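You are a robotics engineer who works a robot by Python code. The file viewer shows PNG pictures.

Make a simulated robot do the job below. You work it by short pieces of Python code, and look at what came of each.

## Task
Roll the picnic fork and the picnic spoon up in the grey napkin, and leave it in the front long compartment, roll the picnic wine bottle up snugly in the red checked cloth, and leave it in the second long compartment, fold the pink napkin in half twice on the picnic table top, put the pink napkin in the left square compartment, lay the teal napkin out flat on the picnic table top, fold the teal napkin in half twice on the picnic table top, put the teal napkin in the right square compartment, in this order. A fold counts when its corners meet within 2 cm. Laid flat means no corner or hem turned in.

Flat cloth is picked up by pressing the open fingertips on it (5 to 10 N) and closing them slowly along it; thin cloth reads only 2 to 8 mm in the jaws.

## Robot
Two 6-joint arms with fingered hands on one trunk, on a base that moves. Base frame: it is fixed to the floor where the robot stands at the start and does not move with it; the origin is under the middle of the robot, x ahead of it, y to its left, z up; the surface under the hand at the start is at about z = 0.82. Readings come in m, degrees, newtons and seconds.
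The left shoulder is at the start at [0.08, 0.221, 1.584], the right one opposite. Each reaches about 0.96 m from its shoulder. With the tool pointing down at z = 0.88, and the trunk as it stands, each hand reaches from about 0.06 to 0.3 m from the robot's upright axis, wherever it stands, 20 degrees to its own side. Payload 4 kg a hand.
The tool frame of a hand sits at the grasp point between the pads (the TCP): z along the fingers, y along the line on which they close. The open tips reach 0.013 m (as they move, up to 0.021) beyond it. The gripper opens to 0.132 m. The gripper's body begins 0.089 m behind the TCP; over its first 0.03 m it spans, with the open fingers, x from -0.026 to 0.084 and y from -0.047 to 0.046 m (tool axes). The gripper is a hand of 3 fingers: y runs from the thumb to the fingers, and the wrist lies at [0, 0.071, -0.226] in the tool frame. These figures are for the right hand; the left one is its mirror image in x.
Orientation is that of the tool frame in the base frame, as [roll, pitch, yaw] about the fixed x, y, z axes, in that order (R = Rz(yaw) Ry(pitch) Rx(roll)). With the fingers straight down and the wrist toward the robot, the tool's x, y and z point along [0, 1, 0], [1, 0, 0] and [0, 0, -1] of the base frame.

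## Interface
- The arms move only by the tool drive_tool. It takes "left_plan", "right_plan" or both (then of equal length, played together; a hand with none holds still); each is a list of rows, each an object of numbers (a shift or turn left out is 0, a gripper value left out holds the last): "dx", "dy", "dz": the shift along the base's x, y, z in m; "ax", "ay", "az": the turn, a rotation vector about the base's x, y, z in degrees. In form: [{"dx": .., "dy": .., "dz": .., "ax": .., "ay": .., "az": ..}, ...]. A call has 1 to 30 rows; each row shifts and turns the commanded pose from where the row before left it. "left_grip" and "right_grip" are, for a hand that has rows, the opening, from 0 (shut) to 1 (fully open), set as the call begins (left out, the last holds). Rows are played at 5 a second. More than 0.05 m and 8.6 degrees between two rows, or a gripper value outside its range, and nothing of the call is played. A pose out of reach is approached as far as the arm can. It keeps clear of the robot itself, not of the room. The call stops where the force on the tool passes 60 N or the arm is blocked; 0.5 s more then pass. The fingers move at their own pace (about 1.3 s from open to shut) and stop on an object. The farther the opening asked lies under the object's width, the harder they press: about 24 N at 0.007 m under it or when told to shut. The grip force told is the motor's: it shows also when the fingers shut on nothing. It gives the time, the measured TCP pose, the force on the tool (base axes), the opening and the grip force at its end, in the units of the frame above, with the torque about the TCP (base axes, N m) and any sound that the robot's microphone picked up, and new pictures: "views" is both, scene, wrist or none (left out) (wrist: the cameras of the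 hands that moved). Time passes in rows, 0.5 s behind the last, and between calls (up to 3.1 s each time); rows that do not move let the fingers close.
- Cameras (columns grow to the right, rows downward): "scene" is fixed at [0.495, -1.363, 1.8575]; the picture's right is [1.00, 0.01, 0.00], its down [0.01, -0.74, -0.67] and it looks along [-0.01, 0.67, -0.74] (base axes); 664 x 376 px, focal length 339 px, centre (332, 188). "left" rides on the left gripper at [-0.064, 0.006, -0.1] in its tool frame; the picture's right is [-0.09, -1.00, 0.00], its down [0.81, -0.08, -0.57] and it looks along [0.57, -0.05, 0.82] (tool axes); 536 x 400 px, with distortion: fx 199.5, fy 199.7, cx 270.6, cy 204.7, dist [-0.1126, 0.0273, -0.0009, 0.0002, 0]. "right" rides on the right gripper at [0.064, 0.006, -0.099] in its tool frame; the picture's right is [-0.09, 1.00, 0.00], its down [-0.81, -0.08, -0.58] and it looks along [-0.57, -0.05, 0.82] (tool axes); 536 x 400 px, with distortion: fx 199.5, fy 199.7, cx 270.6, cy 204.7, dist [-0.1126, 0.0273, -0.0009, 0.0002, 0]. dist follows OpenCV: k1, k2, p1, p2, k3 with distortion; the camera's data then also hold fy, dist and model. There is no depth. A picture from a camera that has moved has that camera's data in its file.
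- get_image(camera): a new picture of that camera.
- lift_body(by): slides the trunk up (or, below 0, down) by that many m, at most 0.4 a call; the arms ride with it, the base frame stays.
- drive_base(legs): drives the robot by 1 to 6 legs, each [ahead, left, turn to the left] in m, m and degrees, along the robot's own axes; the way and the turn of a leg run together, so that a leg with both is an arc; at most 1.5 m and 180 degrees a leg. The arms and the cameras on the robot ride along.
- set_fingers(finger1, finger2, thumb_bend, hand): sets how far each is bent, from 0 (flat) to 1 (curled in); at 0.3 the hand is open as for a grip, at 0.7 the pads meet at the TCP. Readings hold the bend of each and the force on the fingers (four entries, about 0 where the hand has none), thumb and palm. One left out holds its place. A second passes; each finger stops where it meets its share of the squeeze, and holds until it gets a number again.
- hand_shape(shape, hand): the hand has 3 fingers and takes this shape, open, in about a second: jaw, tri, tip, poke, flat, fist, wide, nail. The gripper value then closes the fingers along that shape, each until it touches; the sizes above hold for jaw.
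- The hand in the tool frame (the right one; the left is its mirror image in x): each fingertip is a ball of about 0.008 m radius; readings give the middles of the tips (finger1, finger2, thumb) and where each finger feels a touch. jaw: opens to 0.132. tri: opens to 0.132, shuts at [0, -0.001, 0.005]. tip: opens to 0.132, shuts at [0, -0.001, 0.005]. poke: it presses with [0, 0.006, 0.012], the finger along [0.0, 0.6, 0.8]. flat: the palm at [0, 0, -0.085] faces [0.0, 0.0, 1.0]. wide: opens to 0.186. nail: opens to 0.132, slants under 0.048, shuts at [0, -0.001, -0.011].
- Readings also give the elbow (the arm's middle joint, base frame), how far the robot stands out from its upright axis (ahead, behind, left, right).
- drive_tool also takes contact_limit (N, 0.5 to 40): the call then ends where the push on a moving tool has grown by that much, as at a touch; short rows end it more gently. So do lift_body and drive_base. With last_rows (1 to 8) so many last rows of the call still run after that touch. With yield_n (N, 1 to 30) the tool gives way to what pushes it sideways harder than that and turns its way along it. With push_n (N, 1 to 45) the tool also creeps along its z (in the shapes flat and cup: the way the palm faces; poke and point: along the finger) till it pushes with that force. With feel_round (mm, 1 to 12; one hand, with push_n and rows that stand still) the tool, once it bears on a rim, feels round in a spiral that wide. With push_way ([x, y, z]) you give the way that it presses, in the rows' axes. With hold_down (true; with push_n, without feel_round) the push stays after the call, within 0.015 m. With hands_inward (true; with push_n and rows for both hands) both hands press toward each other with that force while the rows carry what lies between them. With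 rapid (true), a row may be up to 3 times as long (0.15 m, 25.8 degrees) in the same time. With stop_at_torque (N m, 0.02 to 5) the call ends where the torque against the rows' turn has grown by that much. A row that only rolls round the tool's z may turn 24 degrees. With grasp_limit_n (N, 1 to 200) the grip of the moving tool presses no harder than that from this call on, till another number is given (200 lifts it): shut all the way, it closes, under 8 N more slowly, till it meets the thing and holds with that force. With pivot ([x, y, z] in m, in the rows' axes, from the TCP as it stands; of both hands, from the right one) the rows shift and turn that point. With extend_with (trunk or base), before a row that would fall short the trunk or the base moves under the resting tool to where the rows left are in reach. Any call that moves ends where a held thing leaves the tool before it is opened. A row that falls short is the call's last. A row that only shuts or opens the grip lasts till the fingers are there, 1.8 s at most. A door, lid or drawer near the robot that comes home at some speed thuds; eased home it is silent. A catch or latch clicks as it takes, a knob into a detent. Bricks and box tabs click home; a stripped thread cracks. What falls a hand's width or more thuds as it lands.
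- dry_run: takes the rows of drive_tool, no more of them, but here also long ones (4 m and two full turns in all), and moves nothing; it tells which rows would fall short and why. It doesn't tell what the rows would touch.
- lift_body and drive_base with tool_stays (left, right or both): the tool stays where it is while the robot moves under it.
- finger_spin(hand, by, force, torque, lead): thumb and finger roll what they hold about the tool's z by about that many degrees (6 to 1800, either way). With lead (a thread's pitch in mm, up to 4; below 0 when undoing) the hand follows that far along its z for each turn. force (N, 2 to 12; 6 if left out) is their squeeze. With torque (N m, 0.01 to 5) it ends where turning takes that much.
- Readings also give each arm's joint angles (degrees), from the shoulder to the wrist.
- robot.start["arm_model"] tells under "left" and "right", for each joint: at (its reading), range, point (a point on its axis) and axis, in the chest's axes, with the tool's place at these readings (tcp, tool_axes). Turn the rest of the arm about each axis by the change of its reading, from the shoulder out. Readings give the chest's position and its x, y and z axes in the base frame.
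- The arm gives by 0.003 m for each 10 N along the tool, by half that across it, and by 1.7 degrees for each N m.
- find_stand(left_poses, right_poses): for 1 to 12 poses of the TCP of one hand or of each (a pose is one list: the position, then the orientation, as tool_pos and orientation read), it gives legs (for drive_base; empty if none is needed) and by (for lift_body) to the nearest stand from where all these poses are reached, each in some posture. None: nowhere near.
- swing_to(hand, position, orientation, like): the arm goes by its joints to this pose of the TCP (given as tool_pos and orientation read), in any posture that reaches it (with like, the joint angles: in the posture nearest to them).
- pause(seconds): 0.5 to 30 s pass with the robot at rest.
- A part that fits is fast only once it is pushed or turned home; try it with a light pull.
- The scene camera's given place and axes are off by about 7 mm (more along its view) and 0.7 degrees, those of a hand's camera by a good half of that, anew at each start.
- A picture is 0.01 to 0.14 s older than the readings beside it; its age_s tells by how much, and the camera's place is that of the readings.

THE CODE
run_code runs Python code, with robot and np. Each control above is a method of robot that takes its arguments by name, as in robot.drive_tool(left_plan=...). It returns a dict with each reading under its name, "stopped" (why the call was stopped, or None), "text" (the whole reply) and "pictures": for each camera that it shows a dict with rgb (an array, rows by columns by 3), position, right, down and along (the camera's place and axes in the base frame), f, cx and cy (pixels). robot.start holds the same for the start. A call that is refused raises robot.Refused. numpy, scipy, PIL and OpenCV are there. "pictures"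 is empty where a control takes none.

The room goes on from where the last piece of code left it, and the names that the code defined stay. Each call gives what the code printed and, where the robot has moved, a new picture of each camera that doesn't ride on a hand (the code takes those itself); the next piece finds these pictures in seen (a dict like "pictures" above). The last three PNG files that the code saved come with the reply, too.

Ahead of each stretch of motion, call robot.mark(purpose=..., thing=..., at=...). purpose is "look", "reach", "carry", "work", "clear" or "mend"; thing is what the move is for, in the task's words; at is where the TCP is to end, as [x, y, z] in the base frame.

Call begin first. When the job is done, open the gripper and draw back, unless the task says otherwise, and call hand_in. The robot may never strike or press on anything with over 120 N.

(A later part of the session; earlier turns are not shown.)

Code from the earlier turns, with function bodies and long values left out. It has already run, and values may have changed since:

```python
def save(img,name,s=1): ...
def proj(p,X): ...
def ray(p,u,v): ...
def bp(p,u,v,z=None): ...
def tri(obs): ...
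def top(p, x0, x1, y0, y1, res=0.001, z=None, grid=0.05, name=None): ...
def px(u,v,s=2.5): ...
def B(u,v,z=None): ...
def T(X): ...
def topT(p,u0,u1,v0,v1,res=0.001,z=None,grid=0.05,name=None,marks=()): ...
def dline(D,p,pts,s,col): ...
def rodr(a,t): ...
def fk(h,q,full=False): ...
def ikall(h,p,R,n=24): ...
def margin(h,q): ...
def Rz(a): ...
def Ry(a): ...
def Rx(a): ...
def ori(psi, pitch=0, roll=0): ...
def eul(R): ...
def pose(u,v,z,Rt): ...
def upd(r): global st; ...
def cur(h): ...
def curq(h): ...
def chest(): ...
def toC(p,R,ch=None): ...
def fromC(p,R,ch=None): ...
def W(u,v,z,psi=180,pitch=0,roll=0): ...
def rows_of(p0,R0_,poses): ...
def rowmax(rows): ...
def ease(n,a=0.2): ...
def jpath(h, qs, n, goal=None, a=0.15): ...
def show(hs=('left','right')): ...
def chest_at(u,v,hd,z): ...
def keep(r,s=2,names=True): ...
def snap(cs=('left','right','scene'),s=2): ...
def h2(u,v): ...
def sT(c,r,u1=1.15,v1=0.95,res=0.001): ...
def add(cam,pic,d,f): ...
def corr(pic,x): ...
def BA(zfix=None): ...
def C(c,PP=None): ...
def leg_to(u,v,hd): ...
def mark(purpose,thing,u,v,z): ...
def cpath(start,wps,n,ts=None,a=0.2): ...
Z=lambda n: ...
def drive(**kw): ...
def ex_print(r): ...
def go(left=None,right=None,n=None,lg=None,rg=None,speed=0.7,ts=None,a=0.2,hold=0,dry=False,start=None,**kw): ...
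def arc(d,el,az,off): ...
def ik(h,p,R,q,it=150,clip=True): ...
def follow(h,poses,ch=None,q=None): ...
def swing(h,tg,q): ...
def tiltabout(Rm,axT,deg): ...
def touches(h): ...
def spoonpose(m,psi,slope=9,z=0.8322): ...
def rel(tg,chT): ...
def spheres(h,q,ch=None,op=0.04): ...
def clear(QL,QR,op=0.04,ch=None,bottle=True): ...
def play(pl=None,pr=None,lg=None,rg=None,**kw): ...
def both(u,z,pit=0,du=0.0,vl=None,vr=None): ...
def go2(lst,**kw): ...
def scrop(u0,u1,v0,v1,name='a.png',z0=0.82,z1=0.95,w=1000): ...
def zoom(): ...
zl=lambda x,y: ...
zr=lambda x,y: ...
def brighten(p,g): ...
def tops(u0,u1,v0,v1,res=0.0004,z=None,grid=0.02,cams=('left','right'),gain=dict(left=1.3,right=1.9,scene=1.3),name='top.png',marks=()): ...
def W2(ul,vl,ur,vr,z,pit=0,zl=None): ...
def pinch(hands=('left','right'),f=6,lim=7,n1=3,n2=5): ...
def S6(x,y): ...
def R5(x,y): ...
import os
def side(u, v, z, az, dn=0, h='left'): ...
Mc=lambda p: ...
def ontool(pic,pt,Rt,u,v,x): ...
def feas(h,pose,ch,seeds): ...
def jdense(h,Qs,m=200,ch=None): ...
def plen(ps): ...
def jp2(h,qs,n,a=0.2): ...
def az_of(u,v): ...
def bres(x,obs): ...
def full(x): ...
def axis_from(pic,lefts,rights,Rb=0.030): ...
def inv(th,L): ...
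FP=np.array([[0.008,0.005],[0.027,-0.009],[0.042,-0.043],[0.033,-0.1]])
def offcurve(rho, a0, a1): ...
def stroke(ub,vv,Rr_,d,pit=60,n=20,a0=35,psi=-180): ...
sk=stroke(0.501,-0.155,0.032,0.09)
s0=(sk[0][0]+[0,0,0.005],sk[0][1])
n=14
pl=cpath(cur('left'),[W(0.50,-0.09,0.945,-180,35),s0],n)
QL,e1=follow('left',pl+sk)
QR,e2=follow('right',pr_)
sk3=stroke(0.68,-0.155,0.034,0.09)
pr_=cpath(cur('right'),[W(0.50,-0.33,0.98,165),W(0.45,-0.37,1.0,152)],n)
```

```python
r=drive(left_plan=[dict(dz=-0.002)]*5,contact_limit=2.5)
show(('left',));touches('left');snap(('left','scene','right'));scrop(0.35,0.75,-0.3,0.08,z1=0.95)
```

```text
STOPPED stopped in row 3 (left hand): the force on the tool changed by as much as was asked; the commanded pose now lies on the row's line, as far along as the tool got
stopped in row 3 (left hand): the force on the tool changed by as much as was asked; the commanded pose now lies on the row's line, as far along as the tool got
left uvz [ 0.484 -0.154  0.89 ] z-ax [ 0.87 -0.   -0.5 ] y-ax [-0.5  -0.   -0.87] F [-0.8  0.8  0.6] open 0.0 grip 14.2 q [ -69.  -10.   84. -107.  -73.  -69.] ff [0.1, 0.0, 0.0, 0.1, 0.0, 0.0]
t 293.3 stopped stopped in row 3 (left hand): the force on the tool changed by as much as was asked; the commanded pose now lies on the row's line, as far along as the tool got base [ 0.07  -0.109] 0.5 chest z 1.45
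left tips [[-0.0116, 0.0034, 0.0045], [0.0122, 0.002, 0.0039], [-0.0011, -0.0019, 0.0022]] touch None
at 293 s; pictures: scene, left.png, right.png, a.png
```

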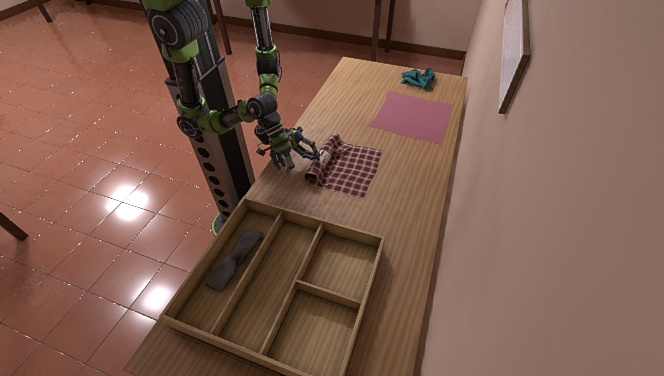

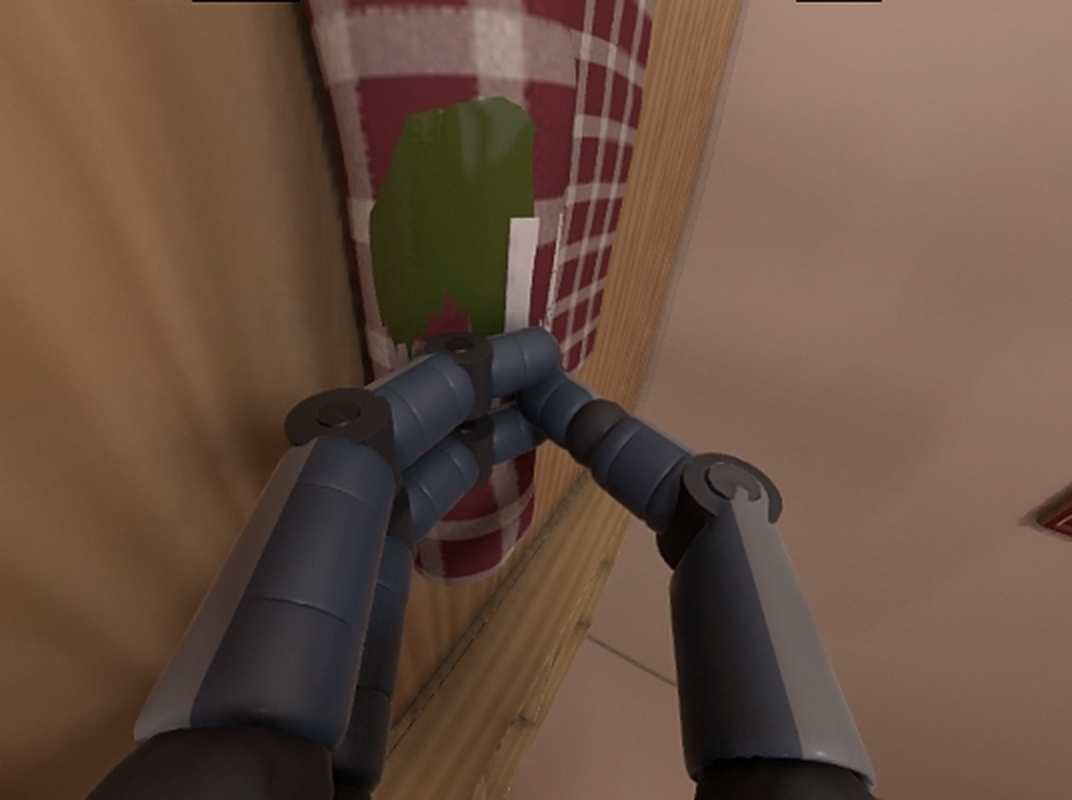

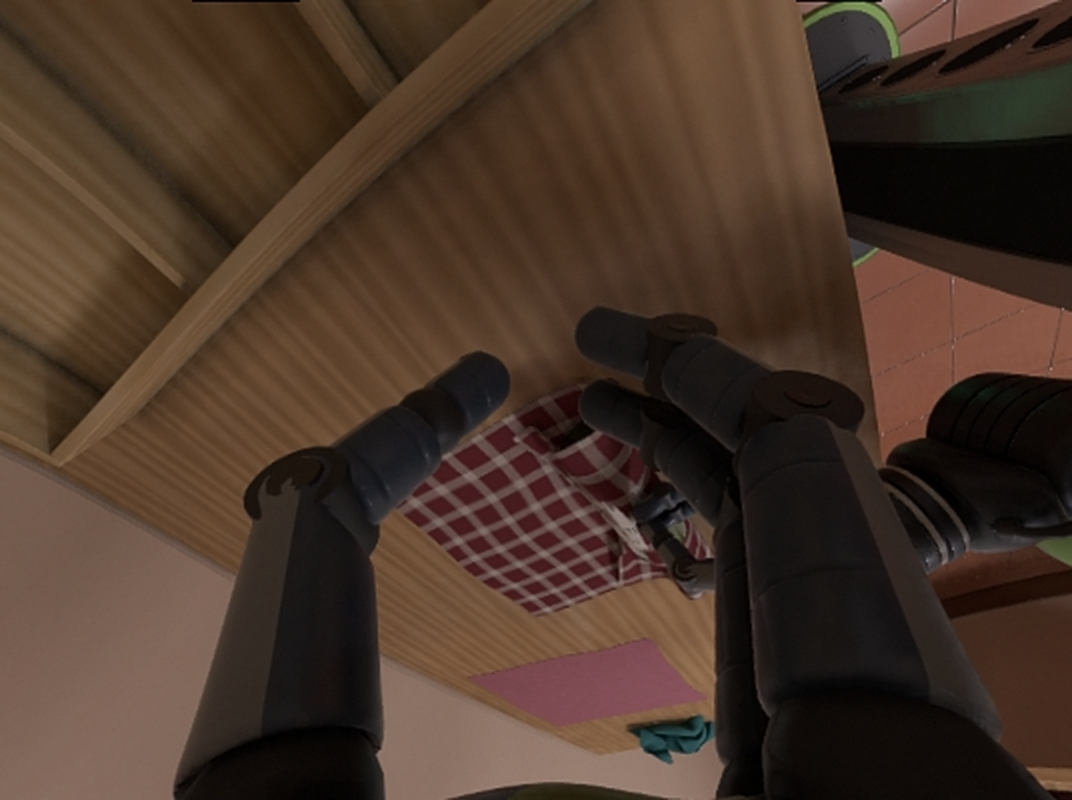

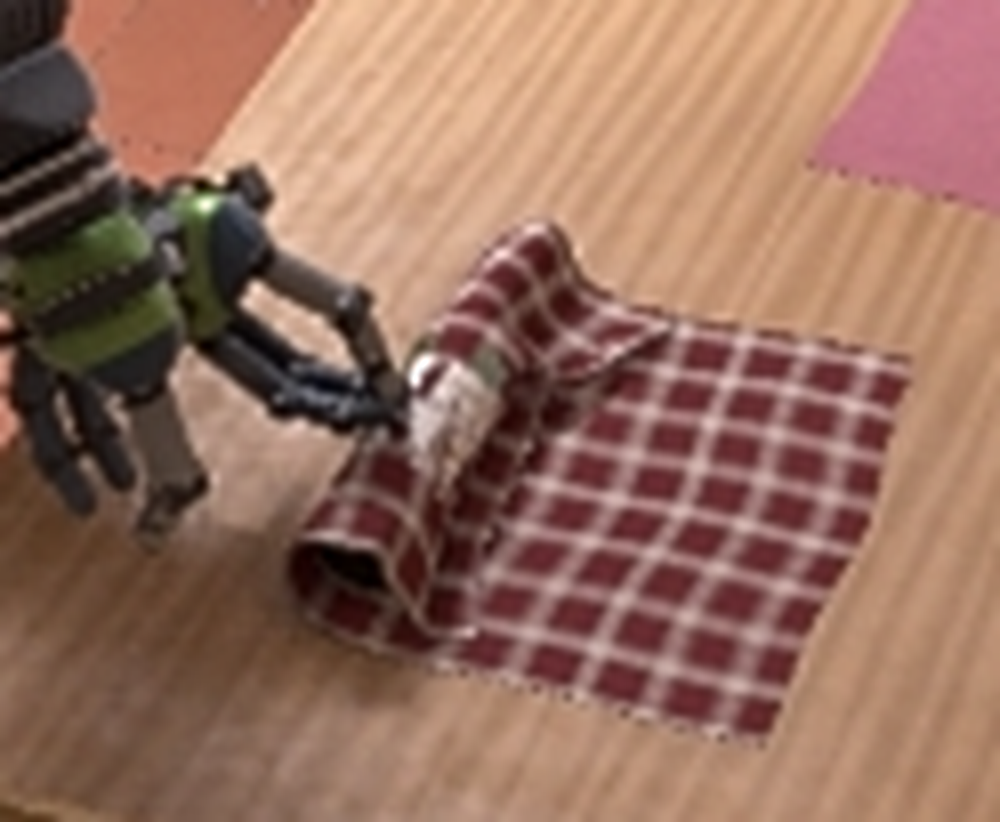

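```python
FP=np.array([[0.003,0.004],[0.022,-0.009],[0.038,-0.043],[0.033,-0.1]])
def stroke(ub,vv,Rr_,d,pit=60,n=20,a0=34,psi=-180):
    pts,s=offcurve(Rr_+0.0075,a0,pit+32);p=np.radians(pit);out=[]
    for k in np.r_[0,ease(n,0.2)]*d:
        y,z=np.interp(k,s,pts[:,0]),np.interp(k,s,pts[:,1])
        out.append(W(ub+k+y*np.cos(p)-z*np.sin(p),vv,0.822+Rr_+y*np.sin(p)+z*np.cos(p),psi,pit))
    return out
sk=stroke(0.503,-0.155,0.030,0.088,n=22);print(np.array([T(p) for p,R in sk])[::4].round(4))
rows=rows_of(*sk[0],sk[1:])
r=drive(left_plan=rows,push_n=5,push_way=[0,0,-1])
show(('left',));touches('left');snap();scrop(0.4,0.8,-0.3,0.08,z1=0.95)
```

```text
[[ 0.485 -0.155  0.89 ]
 [ 0.506 -0.155  0.895]
 [ 0.542 -0.155  0.903]
 [ 0.579 -0.155  0.903]
 [ 0.616 -0.155  0.902]
 [ 0.65  -0.155  0.9  ]]
left uvz [ 0.659 -0.155  0.899] z-ax [ 0.87 -0.   -0.5 ] y-ax [-0.5  -0.   -0.87] F [1.3 0.  3.8] open 0.0 grip 14.5 q [ -45.    4.   70. -118.  -51.  -60.] ff [0.0, 0.0, 0.0, 0.1, 0.0, 0.0]
t 298.1 stopped None base [ 0.07  -0.109] 0.5 chest z 1.45
left tips [[-0.0118, 0.0018, 0.0035], [0.0122, 0.002, 0.0039], [-0.0011, -0.0019, 0.0022]] touch None
at 299 s; pictures: scene, left.png, right.png, a.png
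```

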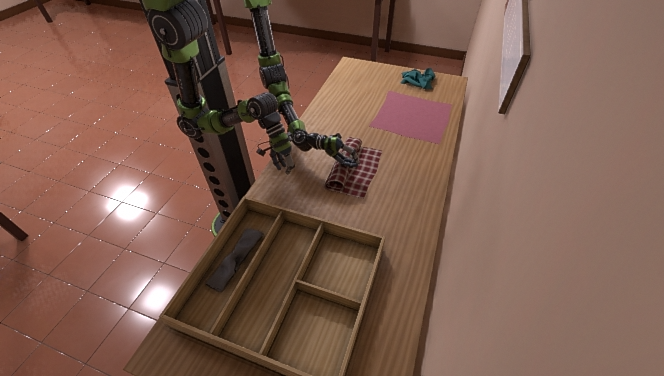

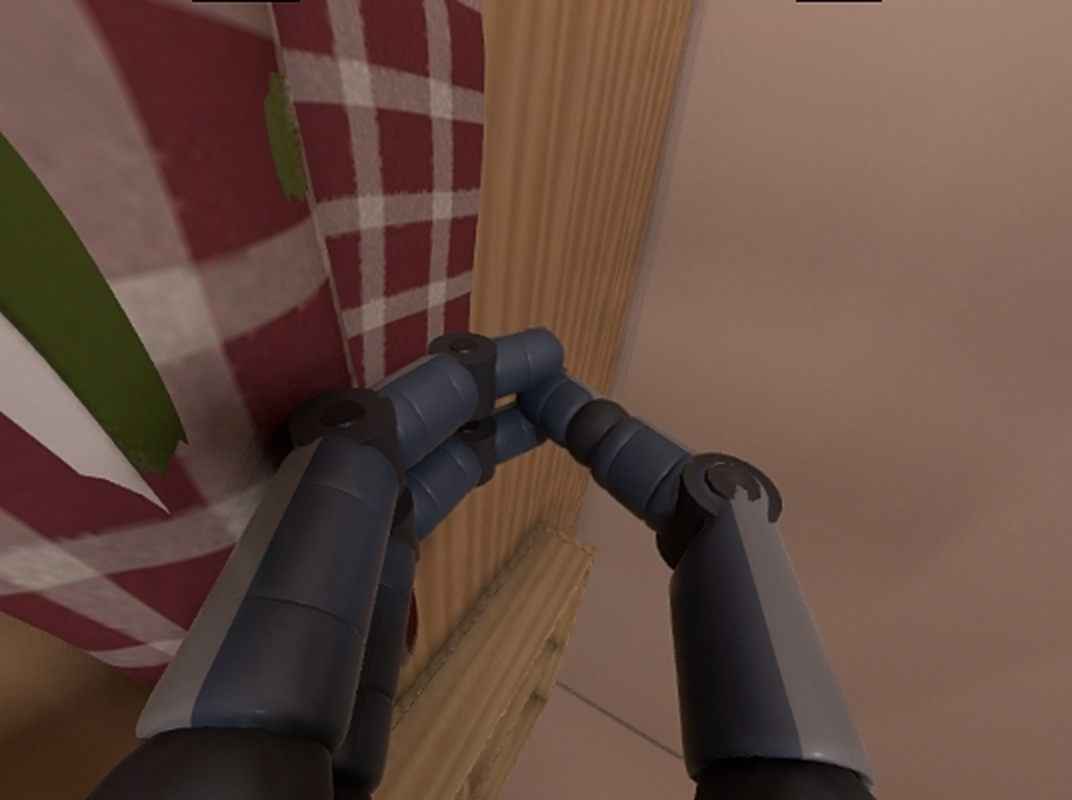

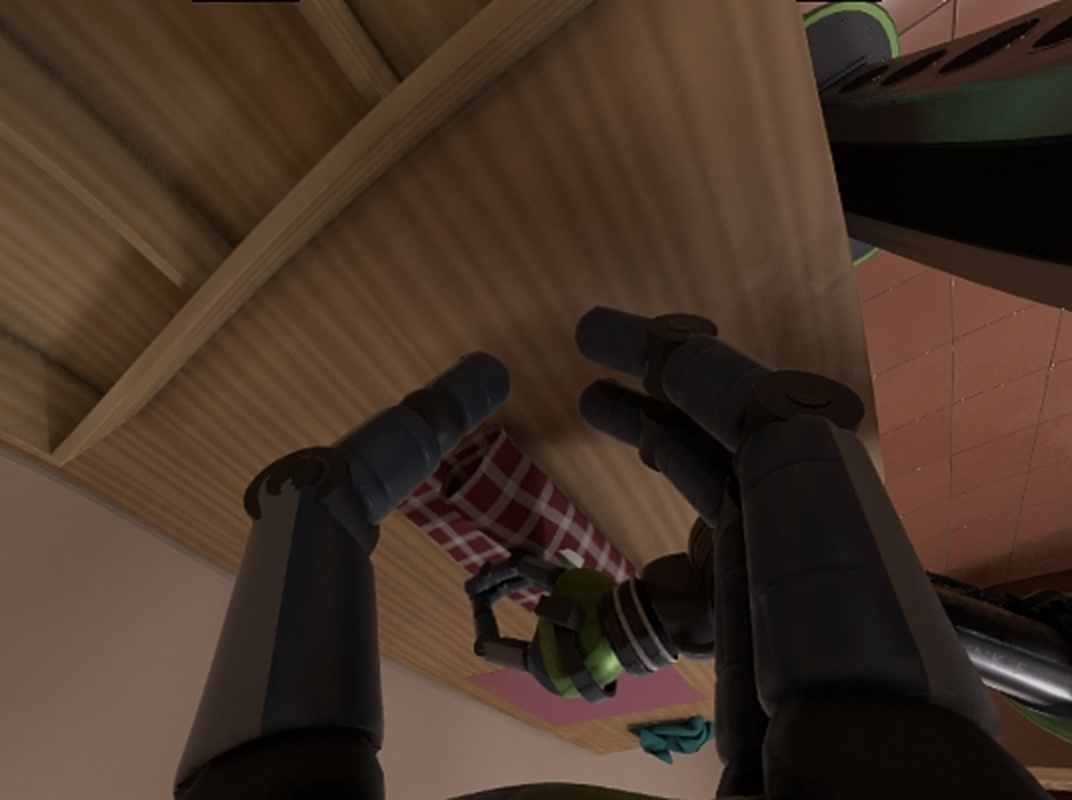

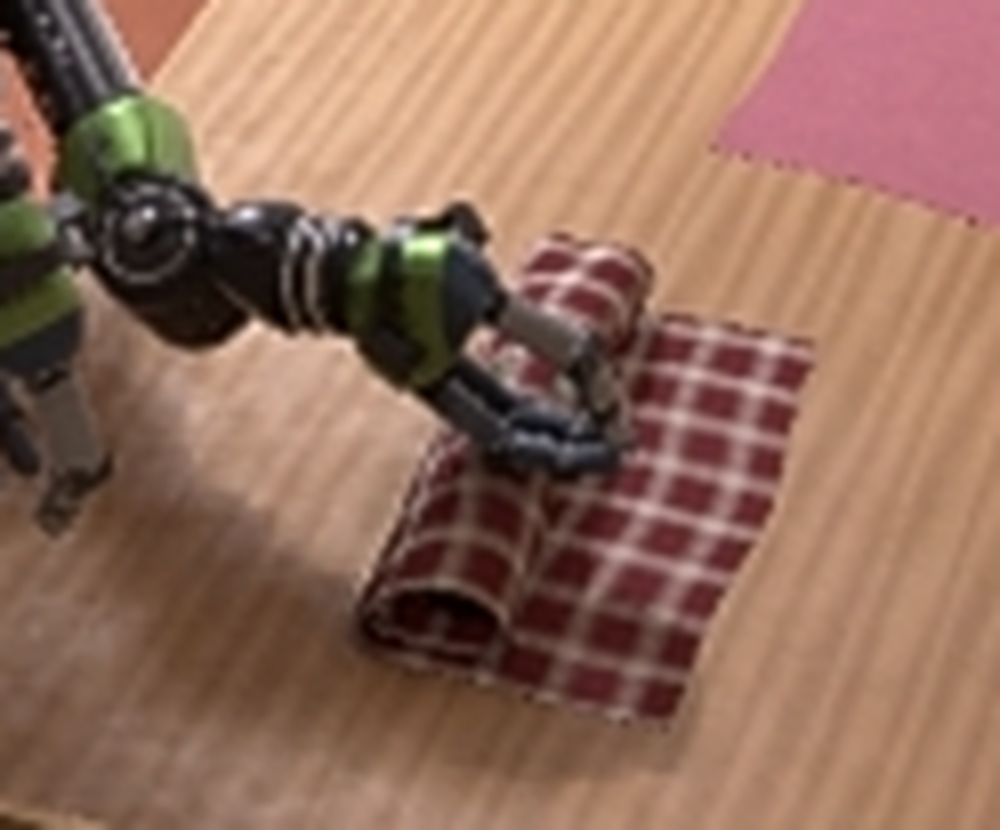

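```python
def roll_pos(pic=None):
    topT(brighten(C('scene'),1.3),0.48,0.88,-0.33,0.12,res=0.0005,z=0.853,grid=0.02,name='b.png')
sk=stroke(0.591,-0.155,0.031,0.088,n=20)
p,R=cur('left')
go(left=[(p+[0,0,0.009],R),W(0.62,-0.155,0.918,-180,60),W(0.583,-0.155,0.910,-180,60),(sk[0][0]+[0,0,0.004],sk[0][1])],n=9)
show(('left',));snap();scrop(0.4,0.8,-0.3,0.08,z1=0.95);roll_pos()
```

```text
left uvz [ 0.571 -0.155  0.895] z-ax [ 0.87 -0.   -0.5 ] y-ax [-0.5   0.   -0.87] F [-0.4 -0.1 -0.3] open 0.0 grip 13.6 q [ -55.   -4.   79. -112.  -60.  -66.] ff [0.1, 0.0, 0.0, 0.1, 0.0, 0.1]
t 303.7 stopped None base [ 0.07  -0.109] 0.5 chest z 1.4501
at 305 s; pictures: scene, right.png, a.png, b.png
```

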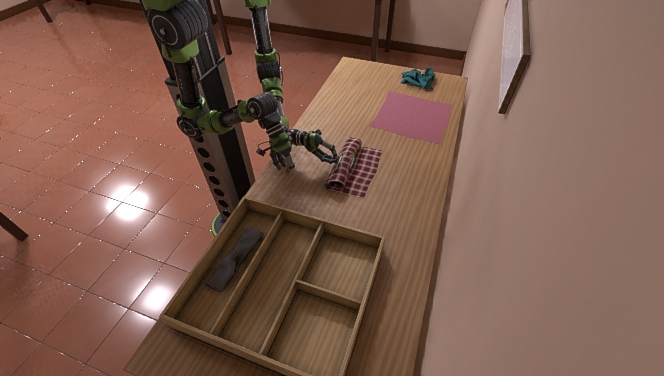

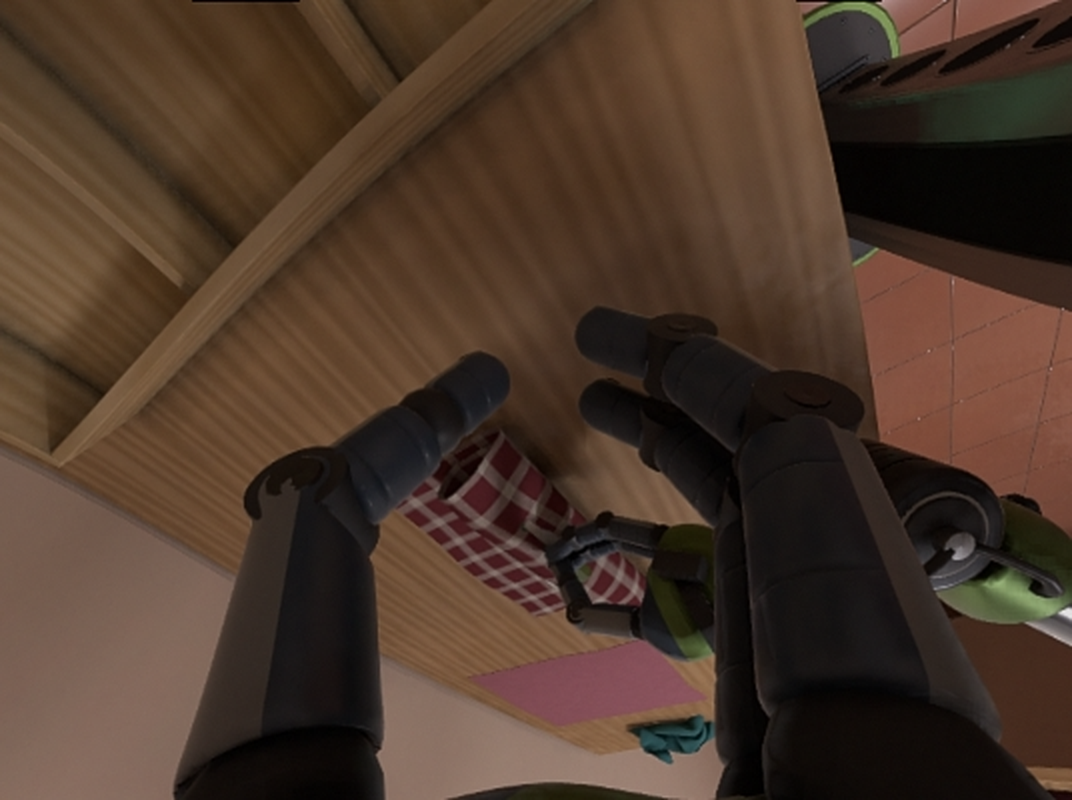

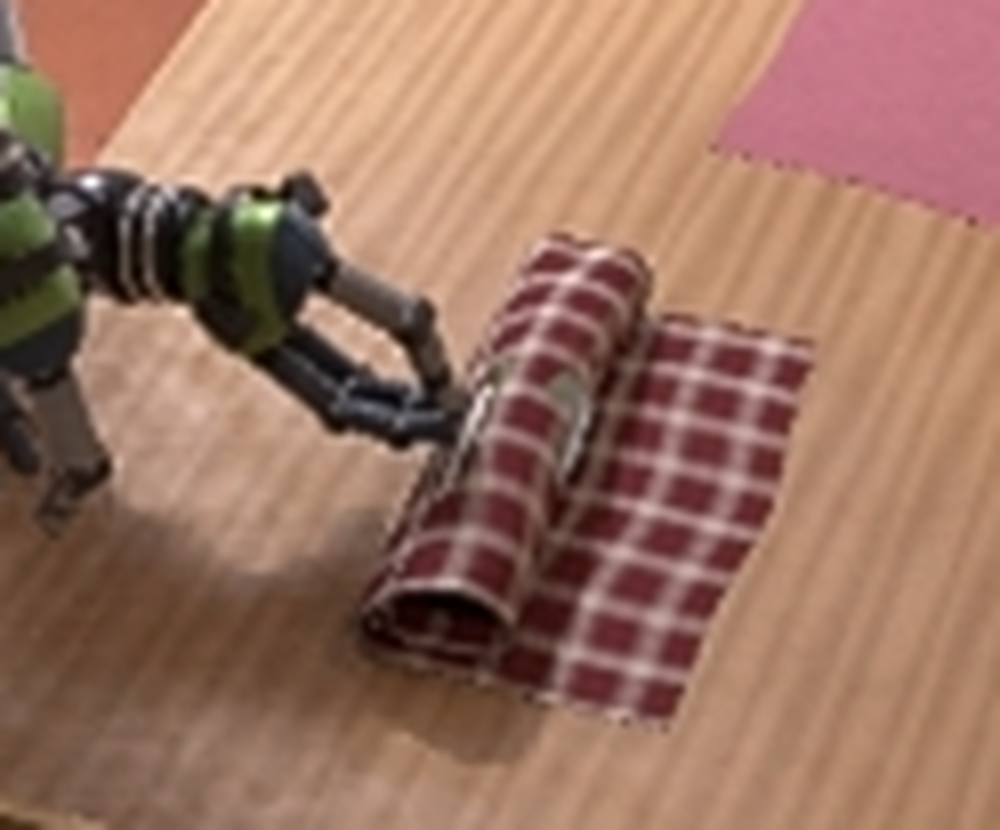

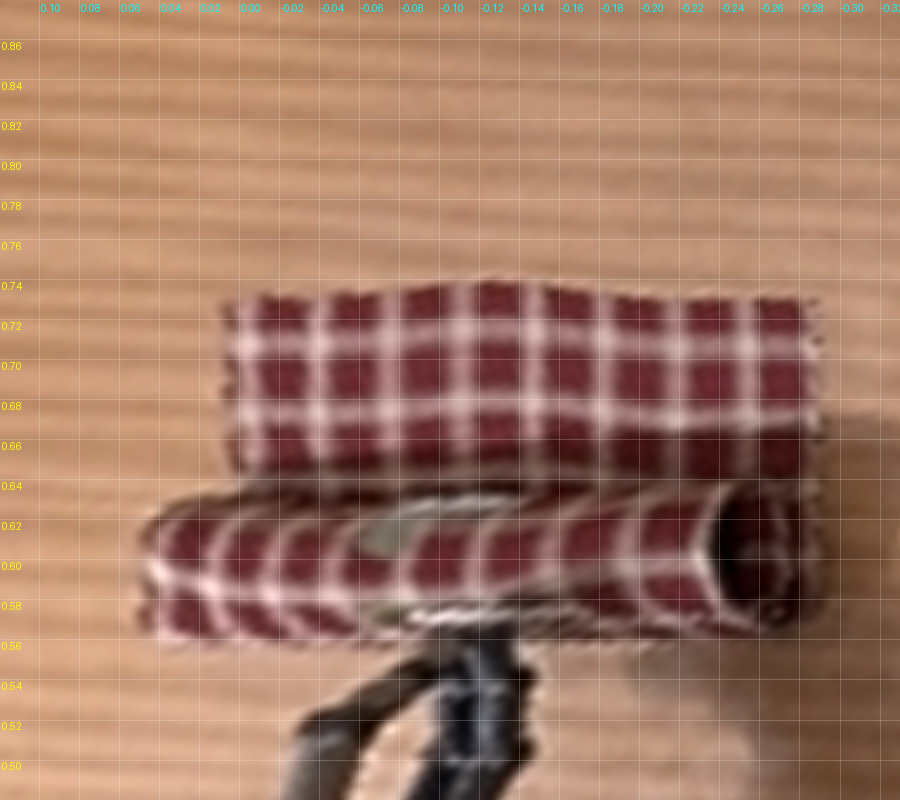

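```python
mark('work','picnic wine bottle',0.755,-0.155,0.903)
sk=stroke(0.599,-0.155,0.0315,0.088,n=20)
go(left=(sk[0][0]+[0,0,0.001],sk[0][1]),n=2,a=0.1)
r=drive(left_plan=Z(2)+rows_of(*sk[0],sk[1:]),push_n=5,push_way=[0,0,-1])
show(('left',))
sk=stroke(0.692,-0.155,0.033,0.075,n=18,pit=54)
p,R=cur('left')
go(left=[(p+[0,0,0.009],R),W(0.72,-0.155,0.922,-180,58),W(0.684,-0.155,0.914,-180,55),(sk[0][0]+[0,0,0.004],sk[0][1])],n=9)
show(('left',));print(follow('left',sk)[0][-1].round());snap();scrop(0.5,0.85,-0.3,0.08,z1=0.95);roll_pos()
```

```text
left uvz [ 0.753 -0.154  0.899] z-ax [ 0.86  0.   -0.51] y-ax [-0.51  0.   -0.86] F [-0.9  1.3  5.6] open 0.0 grip 14.1 q [ -36.   18.   52. -126.  -46.  -50.] ff [0.0, 0.0, 0.0, 0.1, 0.1, 0.1]
t 310.3 stopped None base [ 0.07  -0.109] 0.5 chest z 1.4501
left uvz [ 0.678 -0.156  0.9  ] z-ax [ 0.81 -0.   -0.58] y-ax [-0.58  0.   -0.81] F [ 0.4 -0.4  0.3] open 0.0 grip 13.8 q [ -42.    6.   72. -109.  -45.  -68.] ff [0.0, 0.0, 0.1, 0.0, 0.0, 0.0]
t 312.7 stopped None base [ 0.07  -0.109] 0.5 chest z 1.4498
[ -31.   31.   36. -128.  -41.  -46.]
at 314 s; pictures: scene, right.png, a.png, b.png
```

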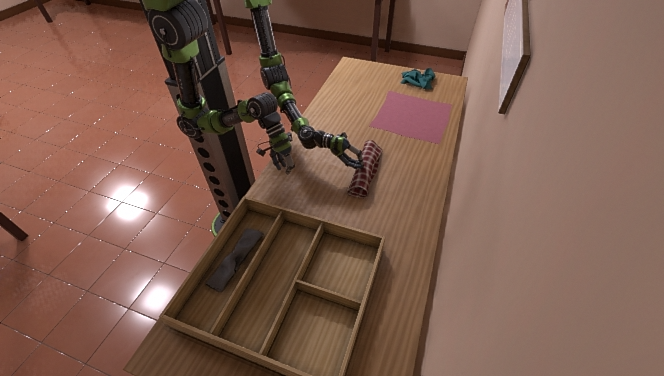

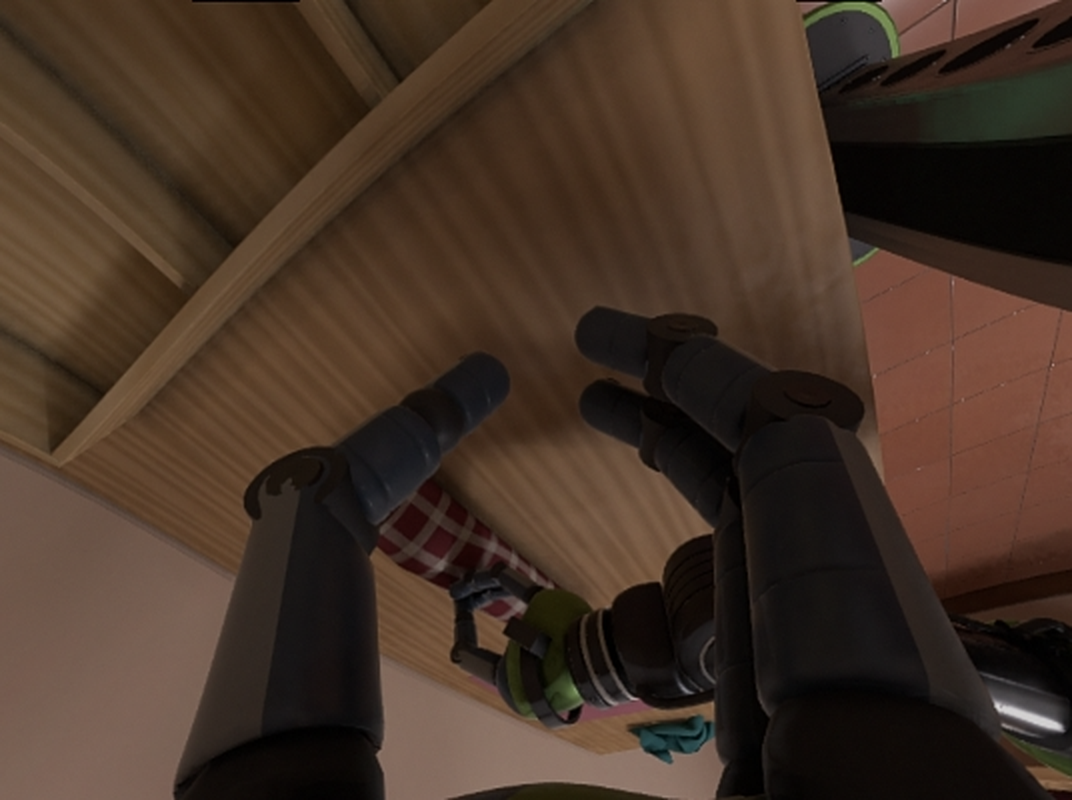

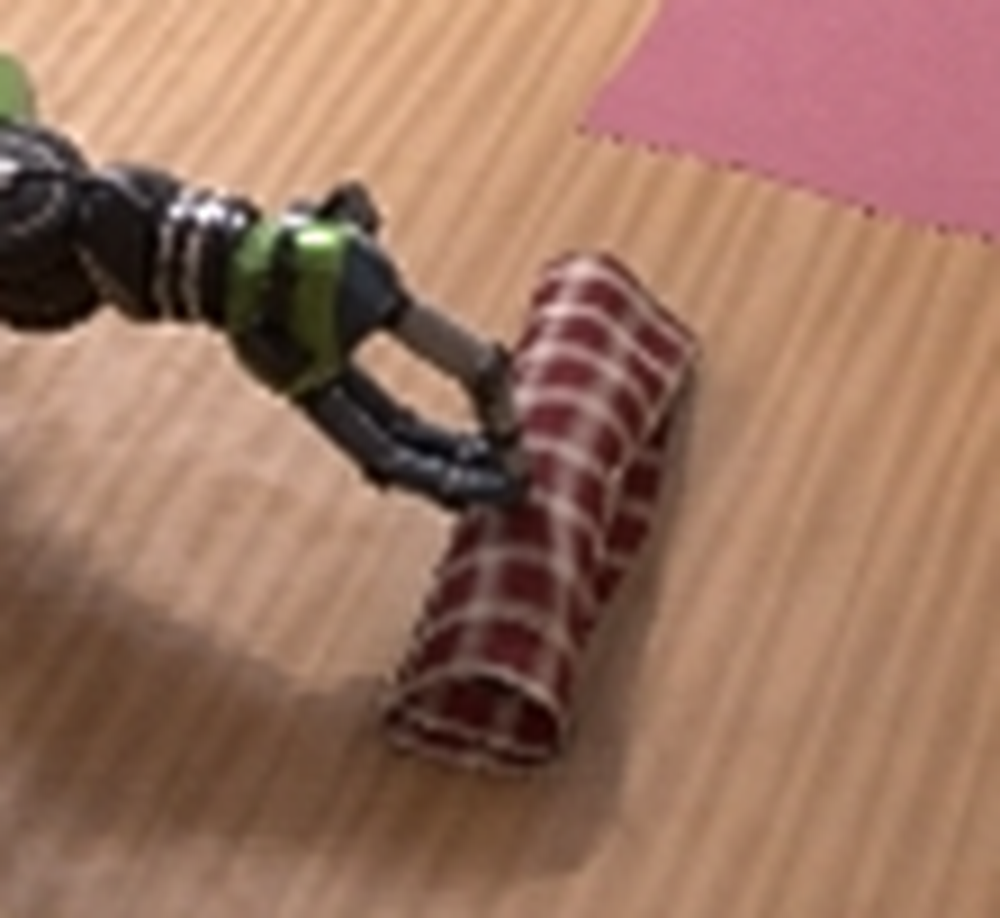

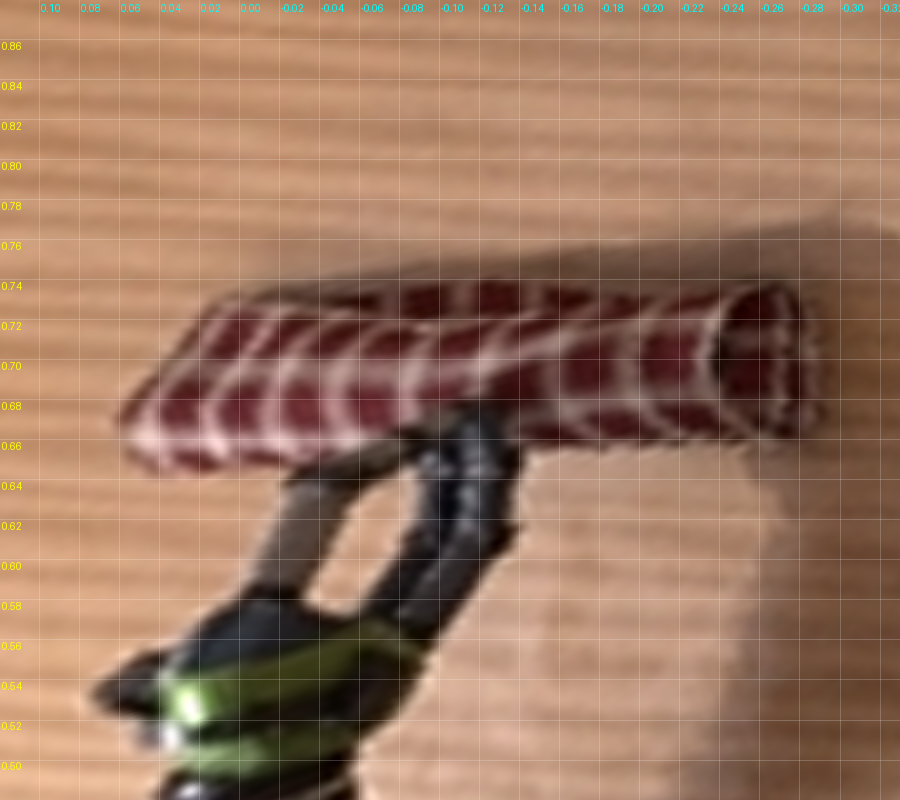

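```python
mark('work','picnic wine bottle',0.825,-0.155,0.905)
r=drive(left_plan=Z(2)+rows_of(*sk[0],sk[1:]),push_n=5,push_way=[0,0,-1])
show(('left',));snap();scrop(0.55,0.9,-0.3,0.08,z1=0.95);roll_pos()
```

```text
left uvz [ 0.825 -0.158  0.892] z-ax [ 0.81  0.   -0.58] y-ax [-0.58  0.   -0.81] F [1.6 0.2 0.4] open 0.0 grip 14.2 q [ -32.   34.   28. -132.  -44.  -41.] ff [0.0, 0.0, 0.0, 0.1, 0.1, 0.0]
t 318.5 stopped None base [ 0.07  -0.109] 0.5 chest z 1.4493
at 320 s; pictures: scene, right.png, a.png, b.png
```

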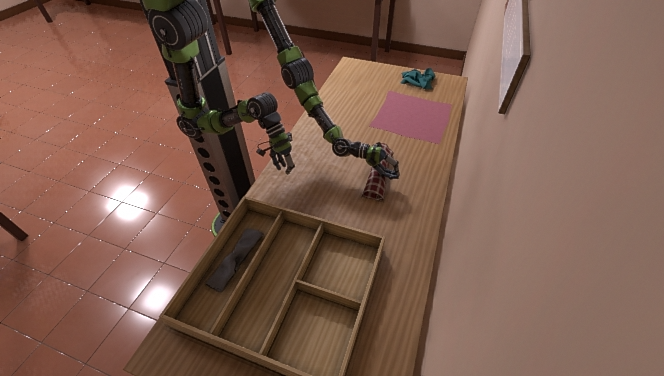

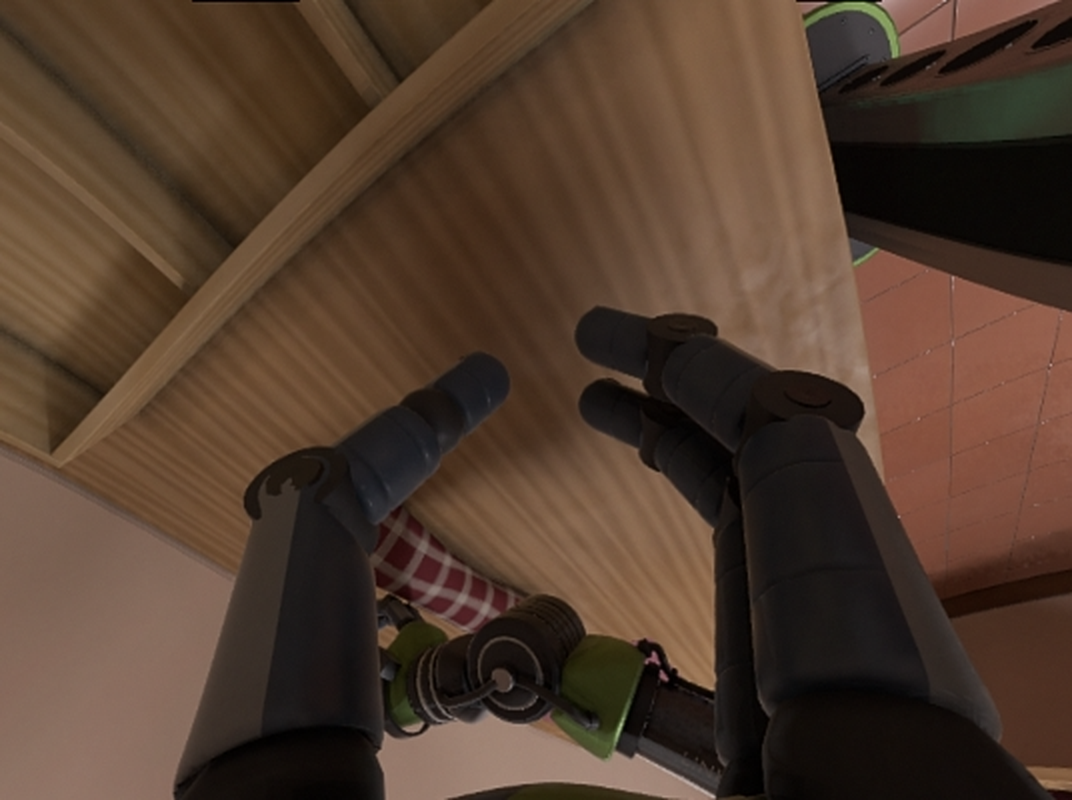

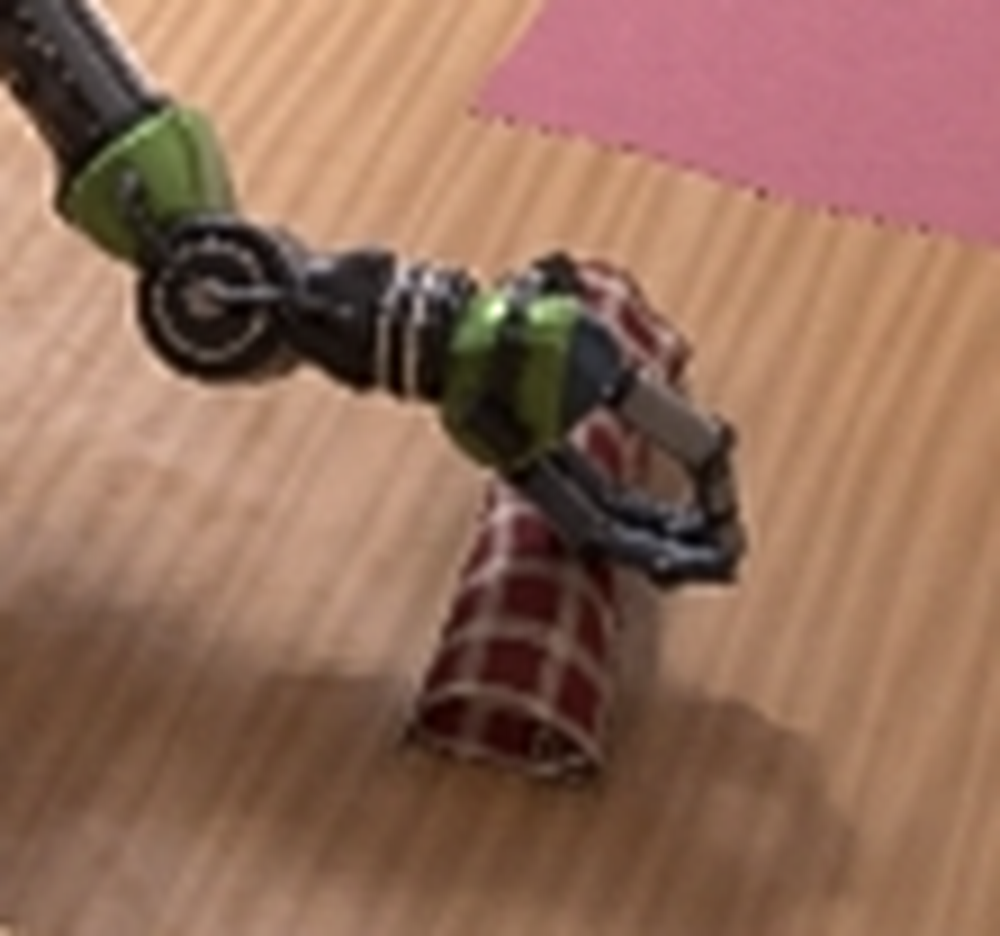

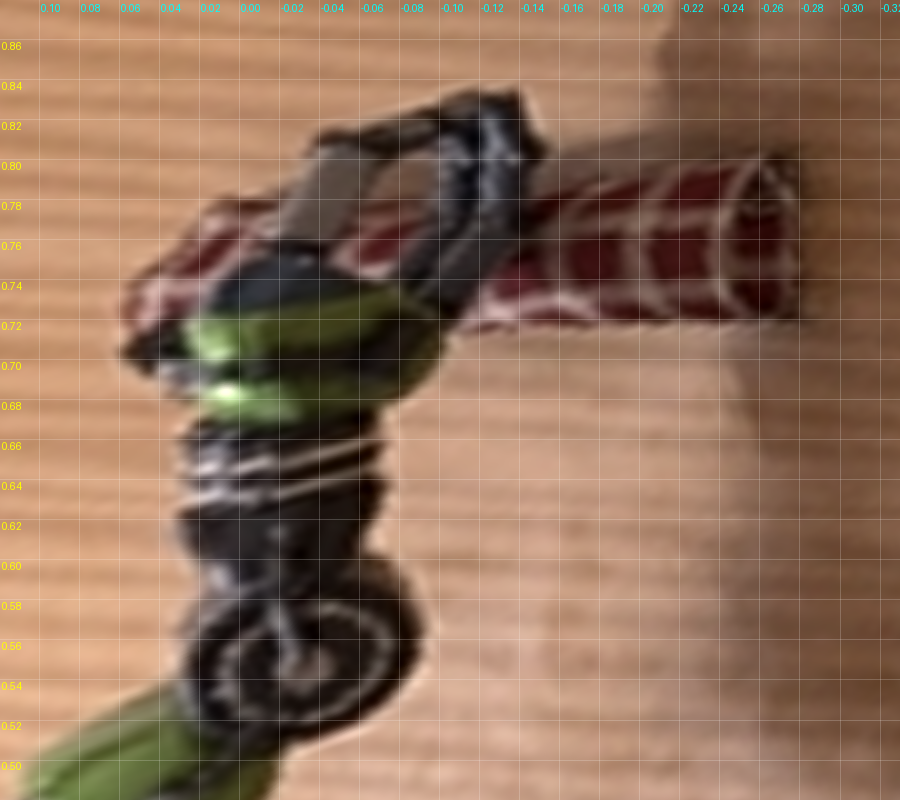

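```python
mark('reach','picnic wine bottle',0.752,-0.139,0.857)
go(left=[W(0.82,-0.157,0.912,-180,52),W(0.785,-0.148,0.935,-179,25)],n=7,a=0.3)
go(left=[W(0.757,-0.141,0.93,-177.5,5),W(0.752,-0.139,0.915,-177.3,0)],n=7,lg=0.78)
show(('left',));snap();scrop(0.6,0.9,-0.3,0.08,z1=0.95);roll_pos()
for f in['right.png']: os.utime(f,(1,1))
```

```text
left uvz [ 0.753 -0.137  0.913] z-ax [-0.    0.01 -1.  ] y-ax [-1.   -0.05 -0.  ] F [-0.4  0.2 -0.2] open 0.1029 grip 0.1 q [ -26.   35.   58.  -22.  -58. -146.] ff [0.0, 0.0, 0.0, 0.0, 0.0, 0.0]
t 323.6 stopped None base [ 0.07  -0.109] 0.5 chest z 1.4494
at 324 s; pictures: scene, left.png, a.png, b.png
```

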